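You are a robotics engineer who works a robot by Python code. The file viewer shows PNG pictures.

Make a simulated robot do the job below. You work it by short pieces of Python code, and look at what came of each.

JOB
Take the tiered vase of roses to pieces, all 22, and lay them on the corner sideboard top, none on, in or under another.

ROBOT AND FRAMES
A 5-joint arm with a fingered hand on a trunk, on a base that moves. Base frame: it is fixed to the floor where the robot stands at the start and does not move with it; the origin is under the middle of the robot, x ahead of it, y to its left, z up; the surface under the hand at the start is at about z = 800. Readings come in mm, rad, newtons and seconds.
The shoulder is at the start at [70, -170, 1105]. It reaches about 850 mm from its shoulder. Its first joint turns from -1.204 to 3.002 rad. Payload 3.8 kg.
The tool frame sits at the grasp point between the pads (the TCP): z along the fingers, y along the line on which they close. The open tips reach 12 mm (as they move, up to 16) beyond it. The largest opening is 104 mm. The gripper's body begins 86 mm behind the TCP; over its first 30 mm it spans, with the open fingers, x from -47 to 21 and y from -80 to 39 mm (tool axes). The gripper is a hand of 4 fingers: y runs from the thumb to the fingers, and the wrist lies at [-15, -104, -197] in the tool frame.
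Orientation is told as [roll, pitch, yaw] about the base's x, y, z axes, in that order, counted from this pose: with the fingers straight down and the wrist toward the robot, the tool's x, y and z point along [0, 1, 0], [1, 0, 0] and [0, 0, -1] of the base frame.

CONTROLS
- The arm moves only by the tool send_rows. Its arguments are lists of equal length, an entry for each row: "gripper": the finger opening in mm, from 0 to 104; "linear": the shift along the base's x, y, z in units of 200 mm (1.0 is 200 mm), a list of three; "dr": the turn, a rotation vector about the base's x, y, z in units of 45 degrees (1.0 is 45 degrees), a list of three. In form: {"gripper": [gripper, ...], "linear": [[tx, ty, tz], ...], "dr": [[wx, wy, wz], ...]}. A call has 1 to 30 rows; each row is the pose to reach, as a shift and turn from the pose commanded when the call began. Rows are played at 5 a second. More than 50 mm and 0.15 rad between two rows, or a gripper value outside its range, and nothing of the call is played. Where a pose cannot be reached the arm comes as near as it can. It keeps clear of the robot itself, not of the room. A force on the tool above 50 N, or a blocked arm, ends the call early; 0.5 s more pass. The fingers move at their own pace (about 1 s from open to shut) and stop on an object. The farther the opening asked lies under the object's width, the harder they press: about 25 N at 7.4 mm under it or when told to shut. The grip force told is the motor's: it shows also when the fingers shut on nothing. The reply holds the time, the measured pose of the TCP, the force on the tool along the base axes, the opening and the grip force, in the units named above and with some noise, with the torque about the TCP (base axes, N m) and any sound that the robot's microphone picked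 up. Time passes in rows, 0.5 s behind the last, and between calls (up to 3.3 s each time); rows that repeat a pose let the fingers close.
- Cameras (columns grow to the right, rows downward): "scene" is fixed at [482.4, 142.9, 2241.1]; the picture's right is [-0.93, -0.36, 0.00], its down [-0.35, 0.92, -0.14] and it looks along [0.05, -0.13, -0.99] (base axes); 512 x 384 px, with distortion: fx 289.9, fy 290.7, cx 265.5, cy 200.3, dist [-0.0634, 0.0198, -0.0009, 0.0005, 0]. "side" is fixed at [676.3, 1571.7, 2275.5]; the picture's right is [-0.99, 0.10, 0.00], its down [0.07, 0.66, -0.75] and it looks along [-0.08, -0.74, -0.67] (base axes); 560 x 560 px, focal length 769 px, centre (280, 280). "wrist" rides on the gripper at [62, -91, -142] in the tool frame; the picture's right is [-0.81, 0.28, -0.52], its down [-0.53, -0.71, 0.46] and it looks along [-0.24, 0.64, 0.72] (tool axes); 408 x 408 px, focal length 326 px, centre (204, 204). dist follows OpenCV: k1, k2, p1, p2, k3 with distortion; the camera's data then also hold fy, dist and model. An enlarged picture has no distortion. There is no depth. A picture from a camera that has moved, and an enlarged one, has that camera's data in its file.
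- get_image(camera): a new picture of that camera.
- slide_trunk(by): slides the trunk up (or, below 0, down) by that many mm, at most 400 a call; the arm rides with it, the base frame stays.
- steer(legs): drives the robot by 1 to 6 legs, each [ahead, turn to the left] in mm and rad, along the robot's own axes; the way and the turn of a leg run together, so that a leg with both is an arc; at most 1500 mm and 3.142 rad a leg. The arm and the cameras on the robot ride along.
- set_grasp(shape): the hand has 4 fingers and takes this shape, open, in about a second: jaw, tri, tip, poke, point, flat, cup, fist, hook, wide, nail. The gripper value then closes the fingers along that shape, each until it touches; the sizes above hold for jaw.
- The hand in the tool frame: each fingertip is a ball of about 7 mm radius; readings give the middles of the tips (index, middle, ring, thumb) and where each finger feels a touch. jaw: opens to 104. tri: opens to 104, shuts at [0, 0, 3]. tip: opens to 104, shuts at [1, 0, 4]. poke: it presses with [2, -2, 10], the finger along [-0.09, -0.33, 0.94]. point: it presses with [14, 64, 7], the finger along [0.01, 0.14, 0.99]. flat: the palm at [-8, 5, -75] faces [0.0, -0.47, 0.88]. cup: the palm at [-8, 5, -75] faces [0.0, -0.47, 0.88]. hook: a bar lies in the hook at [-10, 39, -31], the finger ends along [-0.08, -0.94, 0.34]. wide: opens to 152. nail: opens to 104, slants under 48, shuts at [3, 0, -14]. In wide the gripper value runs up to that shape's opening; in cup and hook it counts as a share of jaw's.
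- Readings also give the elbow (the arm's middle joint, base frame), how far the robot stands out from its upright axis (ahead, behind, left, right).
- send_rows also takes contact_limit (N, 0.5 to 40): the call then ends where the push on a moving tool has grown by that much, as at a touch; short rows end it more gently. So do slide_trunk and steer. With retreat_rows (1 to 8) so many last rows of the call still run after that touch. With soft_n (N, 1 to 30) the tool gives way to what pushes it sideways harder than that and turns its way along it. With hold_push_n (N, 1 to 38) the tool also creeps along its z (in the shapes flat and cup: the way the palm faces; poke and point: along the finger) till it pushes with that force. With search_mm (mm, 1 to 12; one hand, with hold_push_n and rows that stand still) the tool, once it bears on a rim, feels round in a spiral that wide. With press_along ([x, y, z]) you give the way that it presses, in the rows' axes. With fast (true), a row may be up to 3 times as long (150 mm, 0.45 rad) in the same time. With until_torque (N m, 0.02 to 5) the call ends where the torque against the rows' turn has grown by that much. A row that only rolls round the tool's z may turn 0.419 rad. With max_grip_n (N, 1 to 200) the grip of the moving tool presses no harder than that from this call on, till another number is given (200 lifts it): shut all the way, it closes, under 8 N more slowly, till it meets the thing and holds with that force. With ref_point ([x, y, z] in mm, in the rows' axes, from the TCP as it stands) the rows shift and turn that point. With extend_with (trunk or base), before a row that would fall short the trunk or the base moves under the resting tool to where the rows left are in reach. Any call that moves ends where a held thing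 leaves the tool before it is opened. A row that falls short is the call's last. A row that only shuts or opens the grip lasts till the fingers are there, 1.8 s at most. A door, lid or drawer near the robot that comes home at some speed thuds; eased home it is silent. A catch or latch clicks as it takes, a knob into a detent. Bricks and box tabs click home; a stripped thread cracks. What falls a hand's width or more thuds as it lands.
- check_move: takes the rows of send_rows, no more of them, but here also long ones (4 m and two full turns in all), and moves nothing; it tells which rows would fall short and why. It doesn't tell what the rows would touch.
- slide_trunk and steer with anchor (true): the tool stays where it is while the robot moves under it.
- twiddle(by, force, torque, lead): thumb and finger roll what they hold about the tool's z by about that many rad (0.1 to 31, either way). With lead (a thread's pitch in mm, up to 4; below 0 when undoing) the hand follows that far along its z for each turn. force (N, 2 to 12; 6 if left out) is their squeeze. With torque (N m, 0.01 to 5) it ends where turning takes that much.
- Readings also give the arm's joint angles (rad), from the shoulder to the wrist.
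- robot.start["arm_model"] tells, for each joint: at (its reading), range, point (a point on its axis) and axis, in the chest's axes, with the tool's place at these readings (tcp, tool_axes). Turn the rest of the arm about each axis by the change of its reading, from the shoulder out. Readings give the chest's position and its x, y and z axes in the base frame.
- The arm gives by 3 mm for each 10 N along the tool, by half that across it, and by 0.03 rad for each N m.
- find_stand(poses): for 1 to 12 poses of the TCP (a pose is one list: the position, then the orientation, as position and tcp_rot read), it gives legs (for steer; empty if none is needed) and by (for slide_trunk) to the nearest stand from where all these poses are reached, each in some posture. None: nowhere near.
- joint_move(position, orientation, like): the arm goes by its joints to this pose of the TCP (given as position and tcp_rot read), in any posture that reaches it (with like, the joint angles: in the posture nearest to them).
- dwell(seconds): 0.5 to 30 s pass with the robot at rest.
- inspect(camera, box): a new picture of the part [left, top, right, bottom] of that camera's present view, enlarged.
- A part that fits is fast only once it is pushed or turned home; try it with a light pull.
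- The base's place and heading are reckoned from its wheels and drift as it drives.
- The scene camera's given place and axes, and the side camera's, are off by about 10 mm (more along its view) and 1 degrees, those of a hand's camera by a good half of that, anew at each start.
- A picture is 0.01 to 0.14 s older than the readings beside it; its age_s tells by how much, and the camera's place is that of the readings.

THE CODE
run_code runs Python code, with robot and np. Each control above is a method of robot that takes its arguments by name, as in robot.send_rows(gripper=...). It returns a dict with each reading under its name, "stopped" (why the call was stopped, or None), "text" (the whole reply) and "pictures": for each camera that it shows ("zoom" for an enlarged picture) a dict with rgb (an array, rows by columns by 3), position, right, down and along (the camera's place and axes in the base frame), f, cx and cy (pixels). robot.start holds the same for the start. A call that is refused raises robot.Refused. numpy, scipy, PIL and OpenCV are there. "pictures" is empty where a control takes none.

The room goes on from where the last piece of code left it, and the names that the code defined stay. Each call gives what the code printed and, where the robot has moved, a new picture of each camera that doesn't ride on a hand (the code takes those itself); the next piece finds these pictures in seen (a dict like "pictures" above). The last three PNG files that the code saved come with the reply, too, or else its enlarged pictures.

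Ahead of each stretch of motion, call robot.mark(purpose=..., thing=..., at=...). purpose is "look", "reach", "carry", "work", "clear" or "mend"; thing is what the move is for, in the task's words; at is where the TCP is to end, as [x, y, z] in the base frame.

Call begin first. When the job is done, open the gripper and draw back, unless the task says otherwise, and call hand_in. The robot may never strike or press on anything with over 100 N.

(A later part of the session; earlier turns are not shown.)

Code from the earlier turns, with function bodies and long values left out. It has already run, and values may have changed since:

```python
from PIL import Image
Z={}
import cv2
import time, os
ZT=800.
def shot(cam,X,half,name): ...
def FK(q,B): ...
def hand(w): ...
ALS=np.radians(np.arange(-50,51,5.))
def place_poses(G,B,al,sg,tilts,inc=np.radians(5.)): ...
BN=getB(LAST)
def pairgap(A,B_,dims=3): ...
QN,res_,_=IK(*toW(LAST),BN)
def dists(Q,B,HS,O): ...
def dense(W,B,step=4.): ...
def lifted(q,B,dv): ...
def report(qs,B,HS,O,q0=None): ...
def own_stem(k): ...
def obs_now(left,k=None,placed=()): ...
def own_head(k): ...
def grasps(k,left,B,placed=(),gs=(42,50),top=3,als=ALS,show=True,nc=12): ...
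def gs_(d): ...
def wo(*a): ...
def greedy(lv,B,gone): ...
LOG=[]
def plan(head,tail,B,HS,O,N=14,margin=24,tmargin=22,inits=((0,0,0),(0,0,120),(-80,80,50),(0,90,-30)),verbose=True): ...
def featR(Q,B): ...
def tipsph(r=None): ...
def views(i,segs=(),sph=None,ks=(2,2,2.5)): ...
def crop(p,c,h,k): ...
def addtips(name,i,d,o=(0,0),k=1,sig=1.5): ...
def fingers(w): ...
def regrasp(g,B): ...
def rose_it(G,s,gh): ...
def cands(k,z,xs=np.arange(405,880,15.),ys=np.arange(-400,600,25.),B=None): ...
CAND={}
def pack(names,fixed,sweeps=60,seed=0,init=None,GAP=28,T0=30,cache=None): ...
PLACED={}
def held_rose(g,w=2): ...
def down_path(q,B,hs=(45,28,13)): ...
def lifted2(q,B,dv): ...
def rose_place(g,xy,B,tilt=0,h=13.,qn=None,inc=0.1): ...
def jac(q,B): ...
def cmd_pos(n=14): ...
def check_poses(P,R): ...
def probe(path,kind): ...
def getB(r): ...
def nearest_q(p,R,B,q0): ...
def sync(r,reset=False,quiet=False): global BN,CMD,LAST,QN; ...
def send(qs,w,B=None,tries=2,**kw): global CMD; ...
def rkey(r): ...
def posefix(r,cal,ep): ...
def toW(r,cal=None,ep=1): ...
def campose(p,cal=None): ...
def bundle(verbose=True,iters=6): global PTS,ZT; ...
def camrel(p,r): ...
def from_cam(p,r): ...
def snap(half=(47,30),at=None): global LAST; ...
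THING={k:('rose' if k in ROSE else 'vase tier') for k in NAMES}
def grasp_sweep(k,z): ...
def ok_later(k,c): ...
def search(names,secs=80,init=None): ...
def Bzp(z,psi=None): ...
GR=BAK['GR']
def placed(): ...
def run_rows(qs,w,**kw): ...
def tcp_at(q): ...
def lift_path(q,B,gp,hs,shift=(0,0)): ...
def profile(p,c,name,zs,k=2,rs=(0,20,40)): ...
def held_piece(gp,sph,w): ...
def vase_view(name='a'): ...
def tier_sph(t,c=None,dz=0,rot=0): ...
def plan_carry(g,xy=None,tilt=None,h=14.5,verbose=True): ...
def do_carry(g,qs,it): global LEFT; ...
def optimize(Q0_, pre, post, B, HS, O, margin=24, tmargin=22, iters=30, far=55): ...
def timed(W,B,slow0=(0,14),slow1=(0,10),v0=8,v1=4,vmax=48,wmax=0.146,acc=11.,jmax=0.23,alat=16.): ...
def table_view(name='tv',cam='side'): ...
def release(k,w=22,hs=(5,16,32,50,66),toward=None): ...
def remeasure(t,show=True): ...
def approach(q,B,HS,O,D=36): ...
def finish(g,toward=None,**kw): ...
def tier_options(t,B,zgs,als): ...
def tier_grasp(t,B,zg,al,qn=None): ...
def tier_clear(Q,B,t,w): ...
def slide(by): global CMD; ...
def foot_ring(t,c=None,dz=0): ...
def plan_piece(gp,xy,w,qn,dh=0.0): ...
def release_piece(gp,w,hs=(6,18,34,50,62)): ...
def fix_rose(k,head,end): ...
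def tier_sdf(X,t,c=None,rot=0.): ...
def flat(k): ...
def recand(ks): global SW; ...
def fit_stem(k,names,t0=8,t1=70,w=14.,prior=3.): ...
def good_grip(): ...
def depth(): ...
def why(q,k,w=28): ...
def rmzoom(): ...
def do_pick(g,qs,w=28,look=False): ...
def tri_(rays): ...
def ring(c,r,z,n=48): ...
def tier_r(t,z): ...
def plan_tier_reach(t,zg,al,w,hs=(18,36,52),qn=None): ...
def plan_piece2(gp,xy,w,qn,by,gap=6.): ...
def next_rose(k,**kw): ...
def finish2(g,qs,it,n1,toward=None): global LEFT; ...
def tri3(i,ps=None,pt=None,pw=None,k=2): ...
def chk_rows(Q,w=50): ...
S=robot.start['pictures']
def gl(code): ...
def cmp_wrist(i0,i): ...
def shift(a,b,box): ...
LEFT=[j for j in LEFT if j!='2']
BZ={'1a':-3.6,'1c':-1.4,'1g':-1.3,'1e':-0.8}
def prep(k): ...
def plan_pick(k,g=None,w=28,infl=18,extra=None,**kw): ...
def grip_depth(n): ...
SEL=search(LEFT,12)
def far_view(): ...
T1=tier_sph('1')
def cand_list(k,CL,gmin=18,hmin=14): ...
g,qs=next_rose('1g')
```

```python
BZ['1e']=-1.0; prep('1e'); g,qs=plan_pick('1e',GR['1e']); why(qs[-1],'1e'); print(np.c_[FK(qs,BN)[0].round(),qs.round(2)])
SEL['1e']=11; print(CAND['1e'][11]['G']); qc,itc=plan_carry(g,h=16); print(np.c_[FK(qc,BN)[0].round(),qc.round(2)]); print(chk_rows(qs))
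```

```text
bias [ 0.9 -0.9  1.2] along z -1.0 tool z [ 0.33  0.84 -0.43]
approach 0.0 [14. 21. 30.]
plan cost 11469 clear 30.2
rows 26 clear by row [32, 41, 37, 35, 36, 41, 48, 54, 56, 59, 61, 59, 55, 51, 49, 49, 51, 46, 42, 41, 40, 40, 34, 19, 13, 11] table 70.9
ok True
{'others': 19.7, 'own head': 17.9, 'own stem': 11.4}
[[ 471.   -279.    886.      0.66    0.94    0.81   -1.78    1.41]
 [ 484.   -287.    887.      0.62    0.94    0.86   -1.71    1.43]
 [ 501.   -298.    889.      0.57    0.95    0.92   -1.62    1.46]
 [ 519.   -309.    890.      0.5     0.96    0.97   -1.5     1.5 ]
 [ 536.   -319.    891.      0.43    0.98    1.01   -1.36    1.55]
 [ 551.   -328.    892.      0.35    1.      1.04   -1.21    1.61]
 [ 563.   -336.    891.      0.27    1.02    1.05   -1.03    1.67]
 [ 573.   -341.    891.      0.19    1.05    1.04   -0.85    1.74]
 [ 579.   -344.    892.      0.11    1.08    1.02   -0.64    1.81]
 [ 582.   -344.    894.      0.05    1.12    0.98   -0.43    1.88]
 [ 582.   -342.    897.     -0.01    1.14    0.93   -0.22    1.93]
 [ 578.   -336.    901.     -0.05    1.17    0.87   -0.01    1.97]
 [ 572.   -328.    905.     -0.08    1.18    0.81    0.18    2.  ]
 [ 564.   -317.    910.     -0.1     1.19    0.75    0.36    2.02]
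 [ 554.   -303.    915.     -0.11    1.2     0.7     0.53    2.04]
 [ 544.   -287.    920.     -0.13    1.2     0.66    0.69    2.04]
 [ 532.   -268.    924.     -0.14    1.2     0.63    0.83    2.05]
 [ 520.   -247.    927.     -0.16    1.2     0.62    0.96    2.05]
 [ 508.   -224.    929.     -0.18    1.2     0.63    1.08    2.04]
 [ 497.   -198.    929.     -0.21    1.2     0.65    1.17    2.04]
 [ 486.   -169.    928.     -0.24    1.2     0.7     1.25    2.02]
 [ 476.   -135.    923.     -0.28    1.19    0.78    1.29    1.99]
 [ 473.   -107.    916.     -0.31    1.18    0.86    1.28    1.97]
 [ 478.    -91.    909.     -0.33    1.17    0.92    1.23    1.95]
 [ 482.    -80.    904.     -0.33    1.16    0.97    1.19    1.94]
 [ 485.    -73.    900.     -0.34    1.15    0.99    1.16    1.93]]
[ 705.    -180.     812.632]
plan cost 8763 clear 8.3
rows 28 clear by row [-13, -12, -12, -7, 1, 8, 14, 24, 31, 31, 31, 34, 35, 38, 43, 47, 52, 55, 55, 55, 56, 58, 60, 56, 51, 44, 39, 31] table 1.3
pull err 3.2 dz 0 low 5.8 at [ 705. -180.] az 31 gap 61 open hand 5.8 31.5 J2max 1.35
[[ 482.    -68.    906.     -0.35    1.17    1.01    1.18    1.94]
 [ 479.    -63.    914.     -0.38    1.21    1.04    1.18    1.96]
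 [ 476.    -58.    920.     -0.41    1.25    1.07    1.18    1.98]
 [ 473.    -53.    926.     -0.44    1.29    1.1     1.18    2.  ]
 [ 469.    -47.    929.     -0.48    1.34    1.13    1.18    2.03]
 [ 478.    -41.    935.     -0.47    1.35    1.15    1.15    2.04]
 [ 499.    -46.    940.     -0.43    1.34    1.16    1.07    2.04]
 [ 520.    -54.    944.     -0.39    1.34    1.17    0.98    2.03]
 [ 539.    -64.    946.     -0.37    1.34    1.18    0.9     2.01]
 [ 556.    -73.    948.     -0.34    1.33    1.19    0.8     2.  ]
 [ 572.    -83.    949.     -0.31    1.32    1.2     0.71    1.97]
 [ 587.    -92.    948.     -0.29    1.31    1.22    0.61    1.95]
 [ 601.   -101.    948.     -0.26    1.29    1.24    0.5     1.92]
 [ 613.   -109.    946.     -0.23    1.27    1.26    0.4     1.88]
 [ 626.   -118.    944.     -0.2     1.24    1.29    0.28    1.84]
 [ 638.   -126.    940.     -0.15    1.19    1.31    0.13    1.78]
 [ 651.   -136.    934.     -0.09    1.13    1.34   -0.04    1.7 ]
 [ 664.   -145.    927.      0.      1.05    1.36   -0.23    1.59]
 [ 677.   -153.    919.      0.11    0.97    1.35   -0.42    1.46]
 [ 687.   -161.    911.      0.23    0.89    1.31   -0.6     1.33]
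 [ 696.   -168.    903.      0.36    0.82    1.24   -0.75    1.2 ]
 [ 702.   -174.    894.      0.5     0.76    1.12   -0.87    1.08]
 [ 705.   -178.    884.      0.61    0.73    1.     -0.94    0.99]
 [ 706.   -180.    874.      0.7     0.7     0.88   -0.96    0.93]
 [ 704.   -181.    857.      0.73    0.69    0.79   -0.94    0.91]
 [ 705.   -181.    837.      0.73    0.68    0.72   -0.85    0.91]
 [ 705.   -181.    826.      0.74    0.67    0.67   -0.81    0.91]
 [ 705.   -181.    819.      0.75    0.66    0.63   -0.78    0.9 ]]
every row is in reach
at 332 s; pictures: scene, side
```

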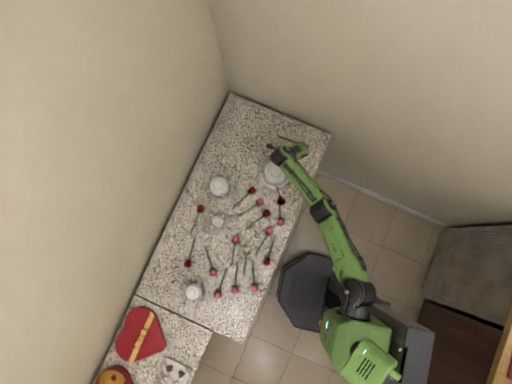

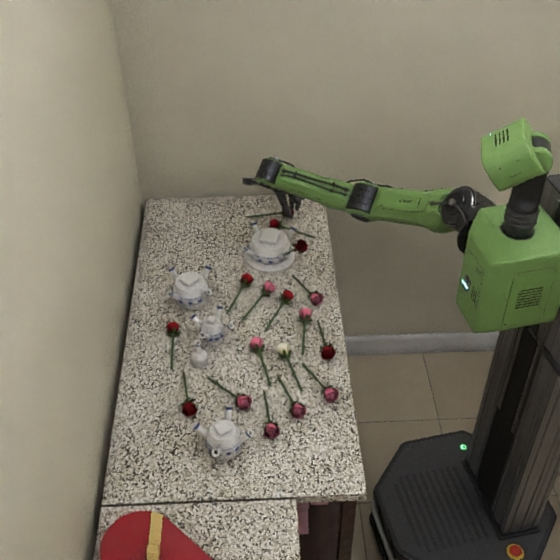

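```python
GR['1e']=dict(GR['1e'],al=np.radians(-9),g=46); g,qs=plan_pick('1e',GR['1e']); why(qs[-1],'1e'); print(g['q'])
G=np.array([705.,-182,ZT+14]); q,a,T=place_poses(G,BN,np.radians(-9),1,np.radians([-10,0.])); print(q.round(2),np.degrees(a),np.degrees(T)); j_=np.argmin(np.abs(q-[0.75,0.66,0.63,-0.78,0.9]).sum(1)+5*(q[:,2]<0.46))
CAND['1e']=[dict(G=G,q=q[j_],a=a[j_],T=T[j_])]; SEL['1e']=0
qc,itc=plan_carry(g,h=16); print(pairgap(itc,T1,2),qc[:,1].round(2)); print(chk_rows(qs))
```

```text
approach 0.0 [14. 20. 30.]
plan cost 11409 clear 28.8
rows 26 clear by row [32, 41, 45, 44, 45, 49, 53, 56, 57, 58, 58, 54, 49, 43, 40, 40, 38, 32, 28, 30, 32, 32, 33, 19, 13, 11] table 56.6
ok True
{'others': 18.7, 'own head': 14.6, 'own stem': 11.3}
[-0.285  1.098  0.946  1.224  1.951]
[[ 0.73  0.67  0.64 -0.76  0.99]] [28.138] [-10.]
plan cost 8188 clear 9.4
rows 27 clear by row [-12, -12, -12, -7, 2, 9, 16, 29, 29, 29, 29, 33, 35, 40, 45, 50, 55, 55, 56, 58, 57, 54, 51, 45, 39, 35, 28] table 0.9
pull err 1.5 dz 0 low 5.8 at [ 705. -182.] az 27 gap 68 open hand 5.8 27.6 J2max 1.3
32.84886537665786 [1.12 1.15 1.19 1.24 1.29 1.3  1.3  1.3  1.29 1.29 1.28 1.26 1.24 1.22 1.18 1.12 1.05 0.98 0.9  0.83 0.78 0.74 0.71 0.7  0.68 0.68 0.67]
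every row is in reach
at 332 s; pictures: scene, side
```

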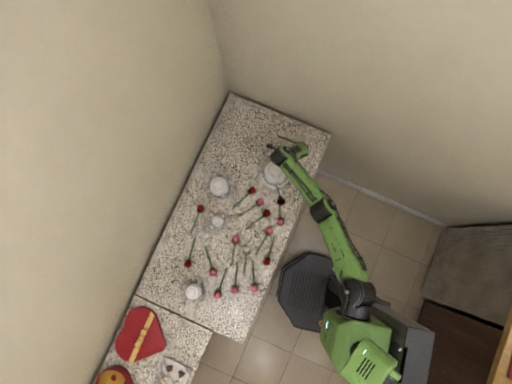

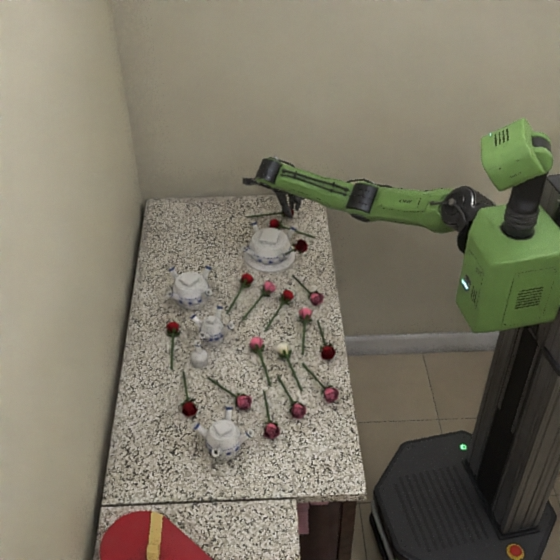

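```python
r=do_pick(g,qs)
```

```text
t 339.2 stop None err [-0.1  0.5 -0.6] [-0.001  0.001 -0.004] chest z 2 F [-0.3, 0.5, 0.0] w 1.0 gf 8.2 {'mean force': [-0.46, -0.07, 0.18], 'touch': [[8.5, 2.0, 3.7], [-7.9, 1.2, 2.4], None, [0.7, -4.1, 4.2]]}
depth 3.4333333333333336 [[9.4, 6.9, 4.1], [-8.4, 7.2, 4.5], [-25.2, -5.9, -64.1], [-0.3, -9.7, 2.5]]
at 339 s; pictures: scene, side
```

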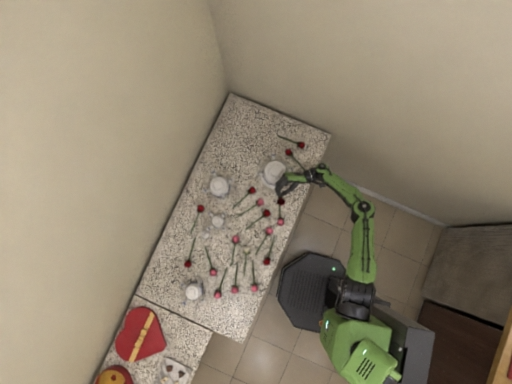

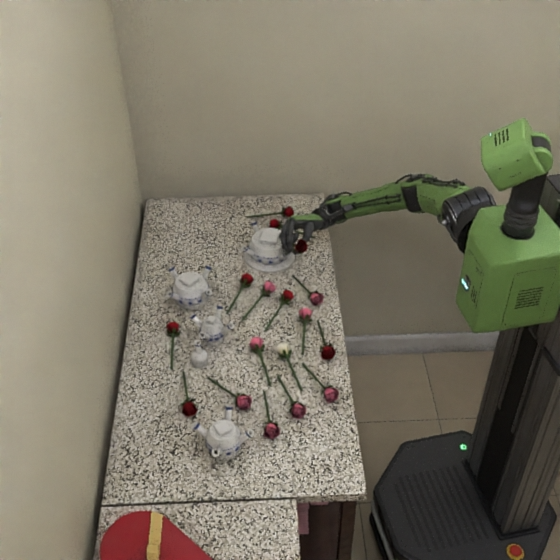

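```python
assert good_grip(); qs,it=plan_carry(g,h=15.5)
O=obs_now([],None,placed()); d,t_,w_=dists(dense(qs[7:],BN,6.)[0],BN,held_rose(g),O); assert min(d.min(),w_.min())>11 and len(qs)<=30
r=do_carry(g,qs,it); print(good_grip(),depth())
HS=hand(30); O=obs_now([],None,placed())
head=np.array([QN]+[lifted2(QN,BN,np.array([0,0,h_])) for h_ in (5,16,32,50)])
qf=lifted2(head[-1],BN,np.array([-60,40,50.]))
for _ in range(4): qf=lifted2(qf,BN,np.array([-50,35,30.]))
print(qf.round(2),FK(qf,BN)[0].round(),dists(qf[None],BN,HS,O)[0].min().round())
```

```text
plan cost 8334 clear 9.4
rows 27 clear by row [-12, -12, -12, -7, 2, 9, 16, 29, 29, 29, 29, 34, 36, 40, 45, 50, 56, 56, 57, 59, 57, 55, 51, 45, 39, 35, 28] table 1.0
pull err 1.5 dz 0.6 low 5.9 at [ 705. -182.] az 27 gap 68 open hand 5.9 27.6 J2max 1.3
t 345.5 stop None err [1.  0.  0.5] [0.003 0.    0.001] chest z 2 F [0.7, -1.0, 0.3] w 1.1 gf 8.1 {'touch': [[9.4, 2.3, 5.2], [-7.6, 2.1, 2.5], None, [0.2, -2.8, 4.0]]}
True 3.9
[ 0.23  0.93  2.45 -1.99  1.37] [ 518.   18. 1063.] 206.0
at 346 s; pictures: scene, side
```

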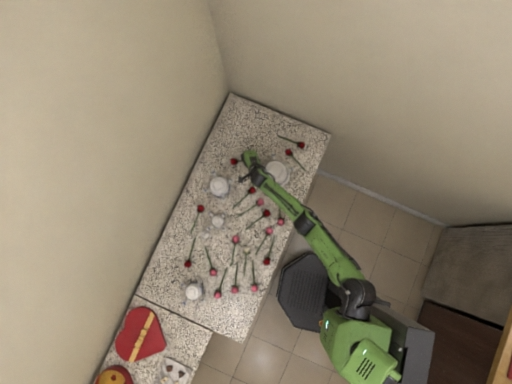

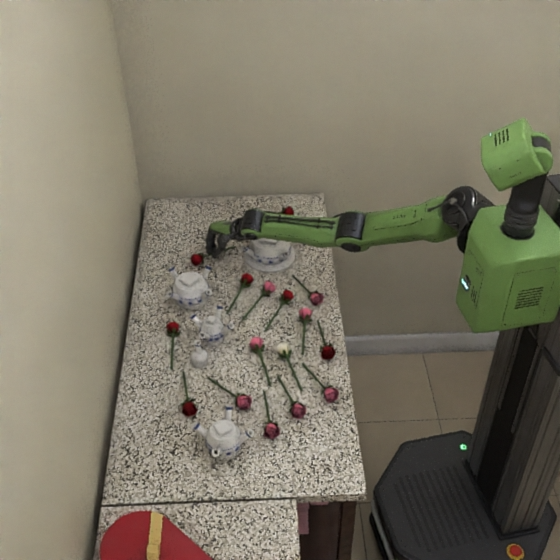

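```python
qf=np.array([0.28,0.72,2.0,-1.5,0.95]); print(FK(qf,BN)[0].round(),dists(qf[None],BN,hand(70),O)[0].min().round())
Oo=obs_now([],None,[v_ for j,v_ in PLACED.items() if j!='1e'])
W=plan(head,[qf],BN,hand(40),Oo,N=12); qs=timed(W,BN,v0=6,slow0=(24,16),v1=6); report(qs,BN,hand(40),Oo,QN); report(qs[:6],BN,hand(22),PLACED['1e'],QN); report(qs[5:],BN,hand(80),O,qs[4]); print(FK(qs,BN)[0].round().tolist())
ws=np.r_[22,np.interp(np.arange(len(qs)),[5,10],[22,80])]; qs=np.r_[[QN],qs]
assert dists(qs[6:],BN,hand(80),O)[0].min()>20 and dists(qs[:7],BN,hand(22),Oo)[0].min()>20
robot.mark(purpose='clear',thing=THING['1e'],at=tcp_at(qs[-1])); r=run_rows(qs,ws)
table_view(); os.rename('tv.png','tv1.png'); far_view(); os.rename('tv.png','tv2.png'); table_view(cam='scene')
```

```text
[620.  10. 972.] 119.0
plan cost 1890 clear 60.9
rows 11 clear by row [30, 42, 54, 61, 62, 62, 66, 82, 97, 116, 123] table 7.0
rows 6 clear by row [7, 10, 23, 39, 57, 75] table 8.5
rows 6 clear by row [56, 66, 85, 98, 110, 115] table 90.7
[[705.0, -183.0, 829.0], [705.0, -183.0, 845.0], [705.0, -183.0, 867.0], [702.0, -174.0, 888.0], [695.0, -153.0, 907.0], [683.0, -120.0, 925.0], [666.0, -80.0, 941.0], [649.0, -44.0, 954.0], [635.0, -17.0, 963.0], [625.0, 1.0, 969.0], [620.0, 10.0, 972.0]]
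t 349.2 stop None err [-1.6 -0.6 -1.6] [-0.     0.001  0.001] chest z 2 F [0.9, -0.7, -0.8] w 80.1 gf 0.2 {}
at 349 s; pictures: scene, side, tv1.png, tv2.png, tv.png
```

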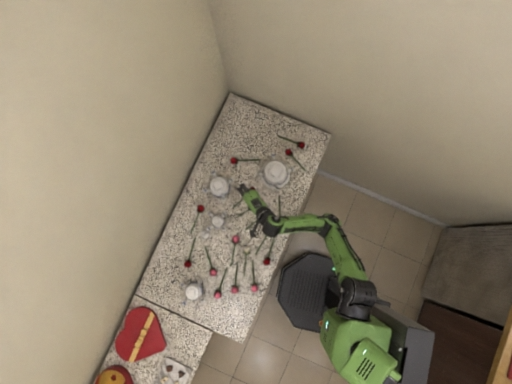

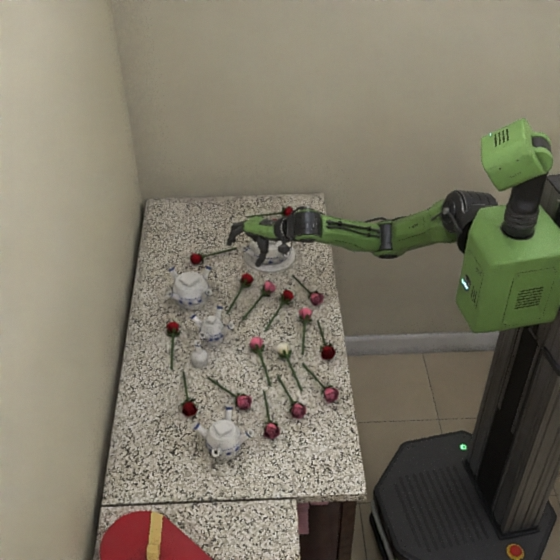

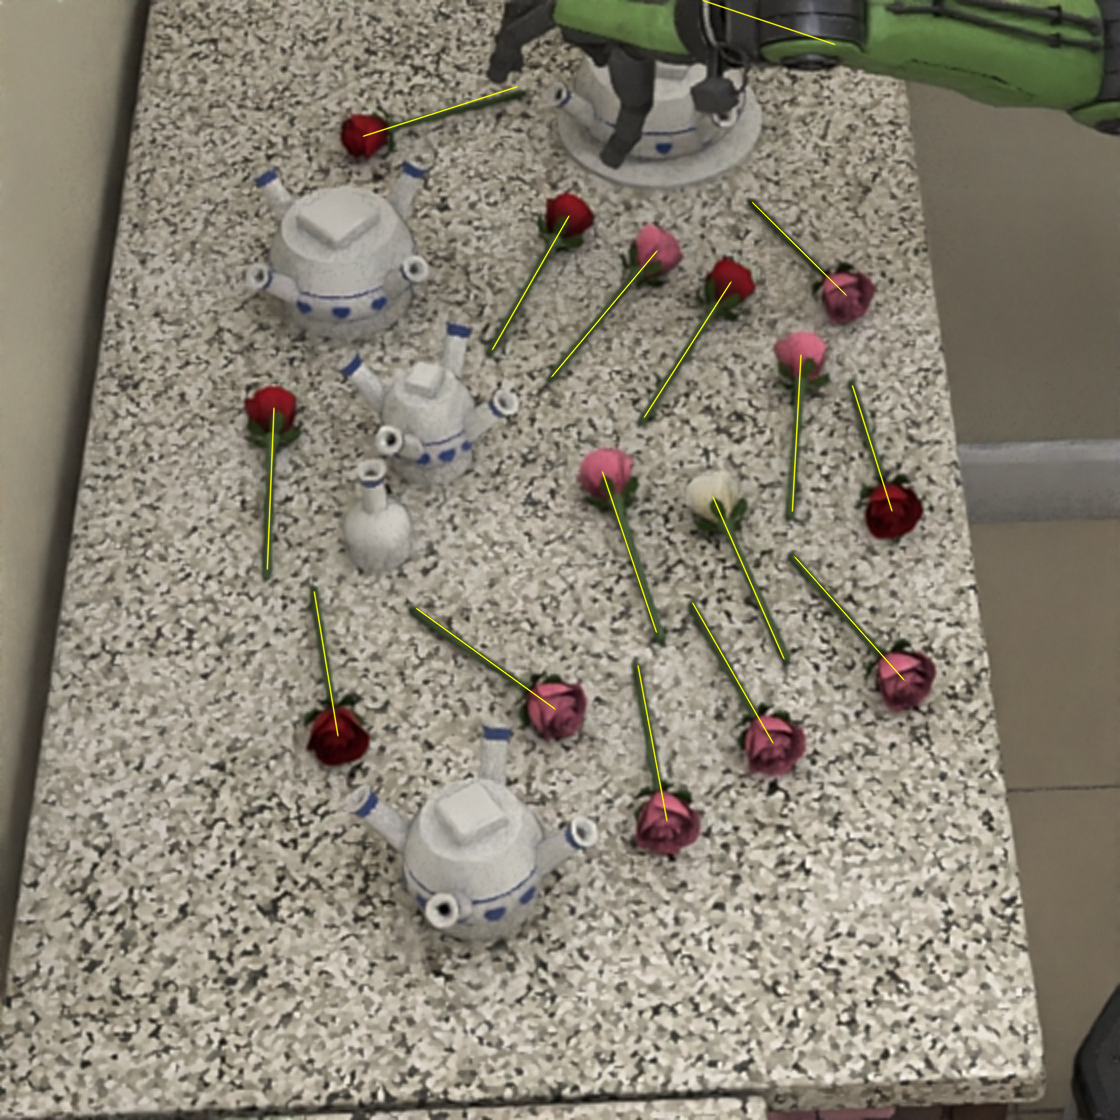

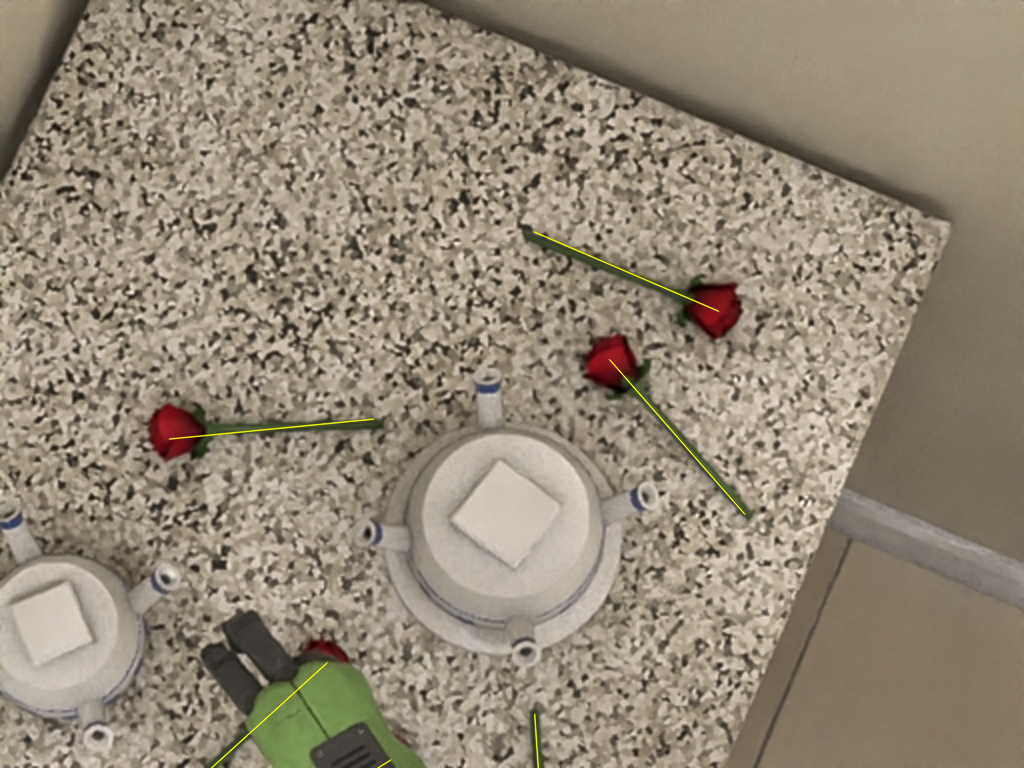

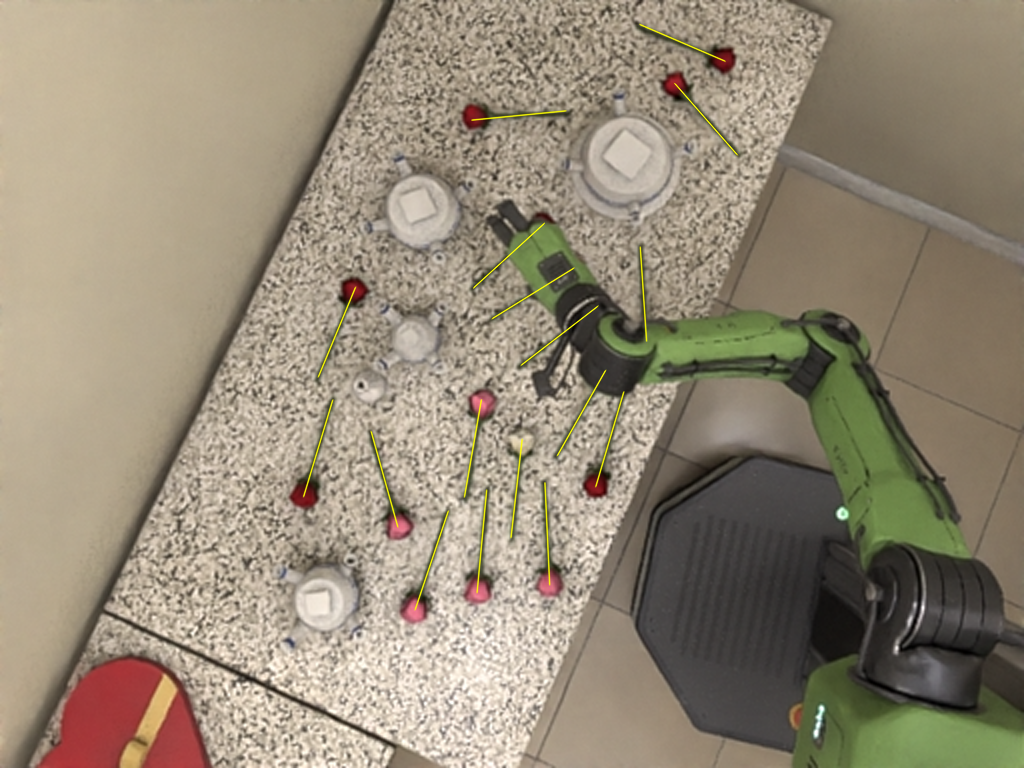

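```python
its=dict(PLACED); its['1']=T1; print(len(its))
print({k:round(float(min(pairgap(its[k],its[j],2) for j in its if j!=k))) for k in its})
shot('side',[740,200,830],28,'x1'); shot('scene',[740,200,830],16,'x2')
Image.fromarray(np.concatenate([cv2.resize(Z['x1']['rgb'],(768,768),interpolation=cv2.INTER_CUBIC),cv2.resize(Z['x2']['rgb'],(1024,768),interpolation=cv2.INTER_CUBIC)],1)).save('a.png')
now=robot.get_image(camera='scene')['pictures']['scene']['rgb']; Image.fromarray(cv2.resize(np.concatenate([S['scene']['rgb'],now],1),None,fx=1.8,fy=1.8,interpolation=cv2.INTER_CUBIC)).save('b.png')
now=robot.get_image(camera='side')['pictures']['side']['rgb']; Image.fromarray(cv2.resize(np.concatenate([S['side']['rgb'],now],1),None,fx=1.4,fy=1.4,interpolation=cv2.INTER_CUBIC)).save('c.png')
print([(r_['time'],k,v_) for r_ in LOG for k,v_ in r_.items() if 'sound' in k.lower() or 'heard' in k.lower()], max(np.linalg.norm(r_['force']) for r_ in LOG))
```

```text
22
{'top': 27, '5': 3, '4b': 21, '4h': 21, '4d': 18, '4f': 21, '4': 3, '3a': 13, '3c': 19, '3g': 31, '3e': 29, '3': 32, '2b': 31, '2h': 30, '2d': 19, '2f': 13, '2': 39, '1a': 26, '1c': 28, '1g': 28, '1e': 33, '1': 18}
[] 4.838388161361178
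at 349 s; pictures: a.png, b.png, c.png
```

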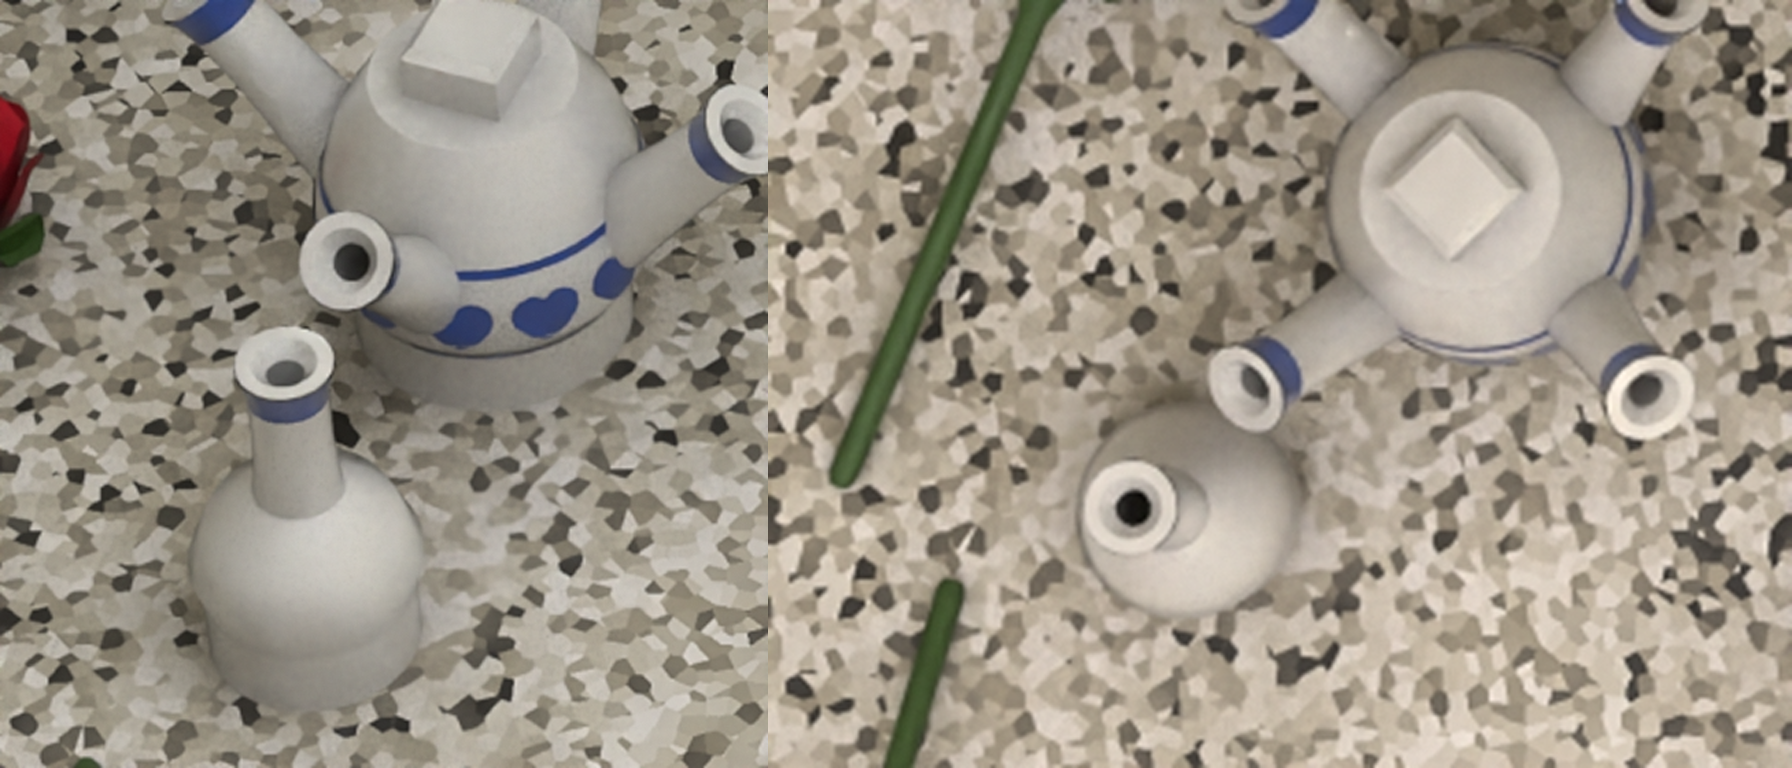

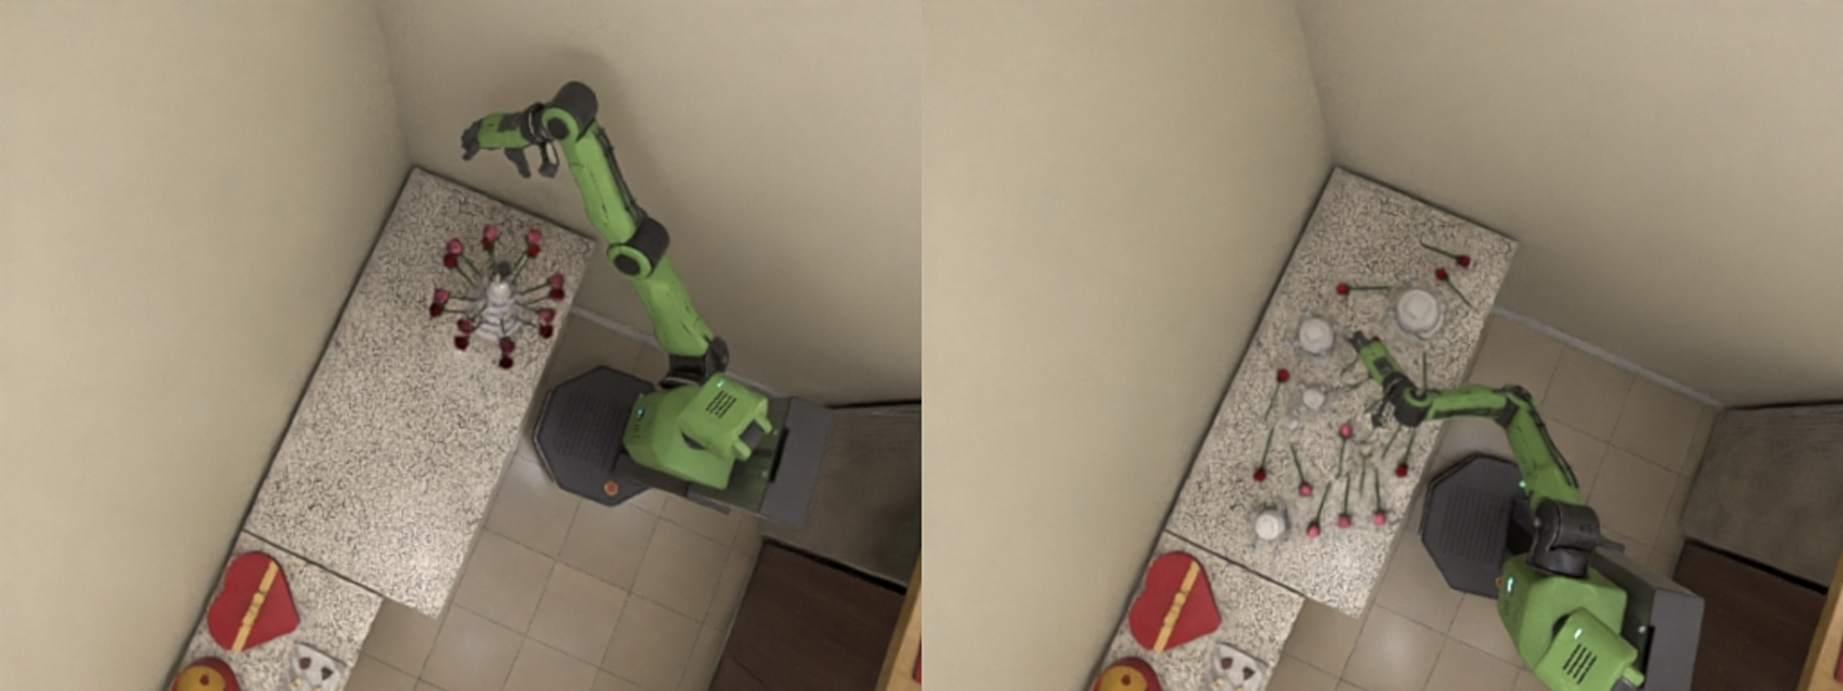

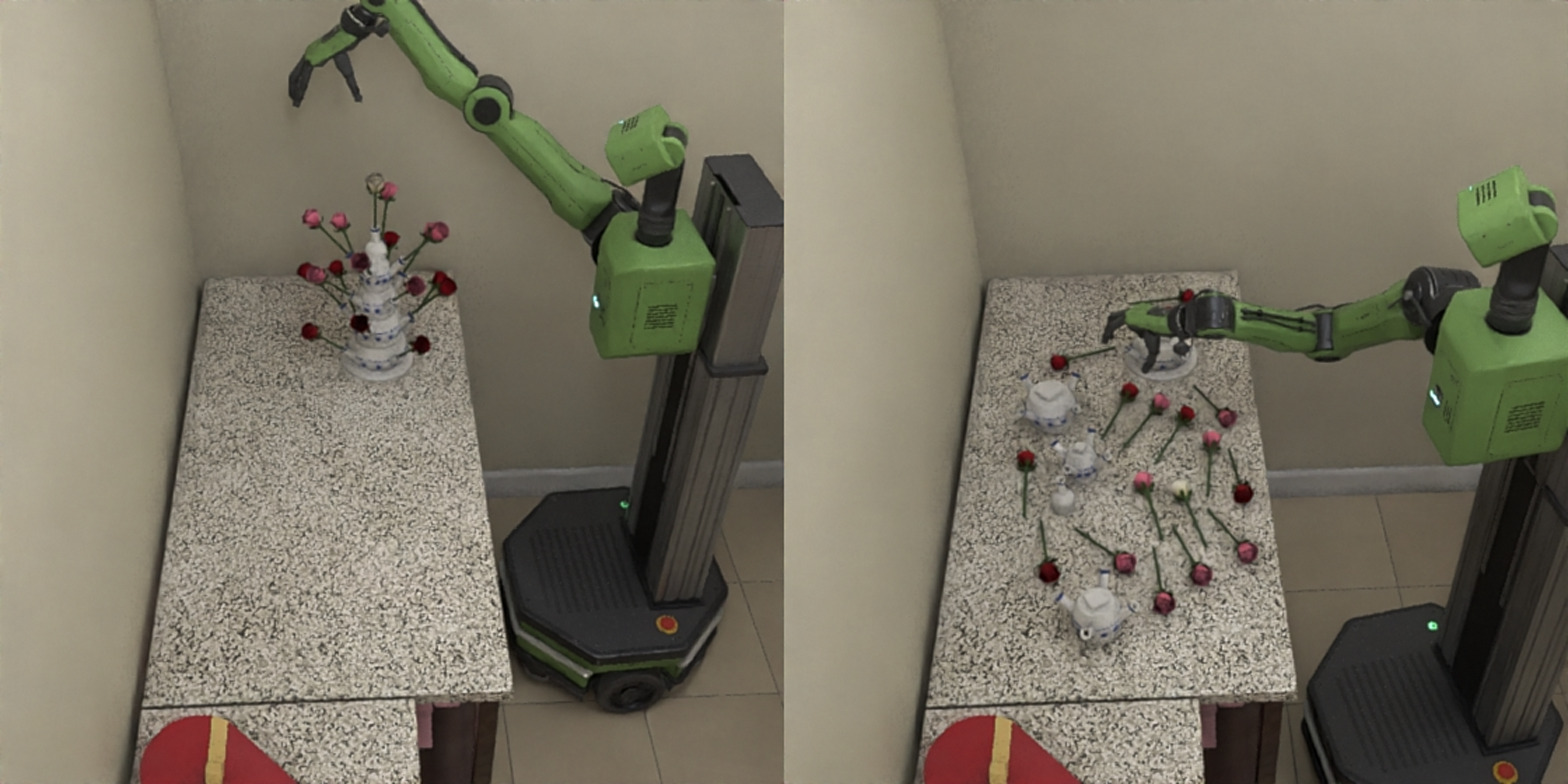

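Request:
hand_in()

```text
Handed in.
```

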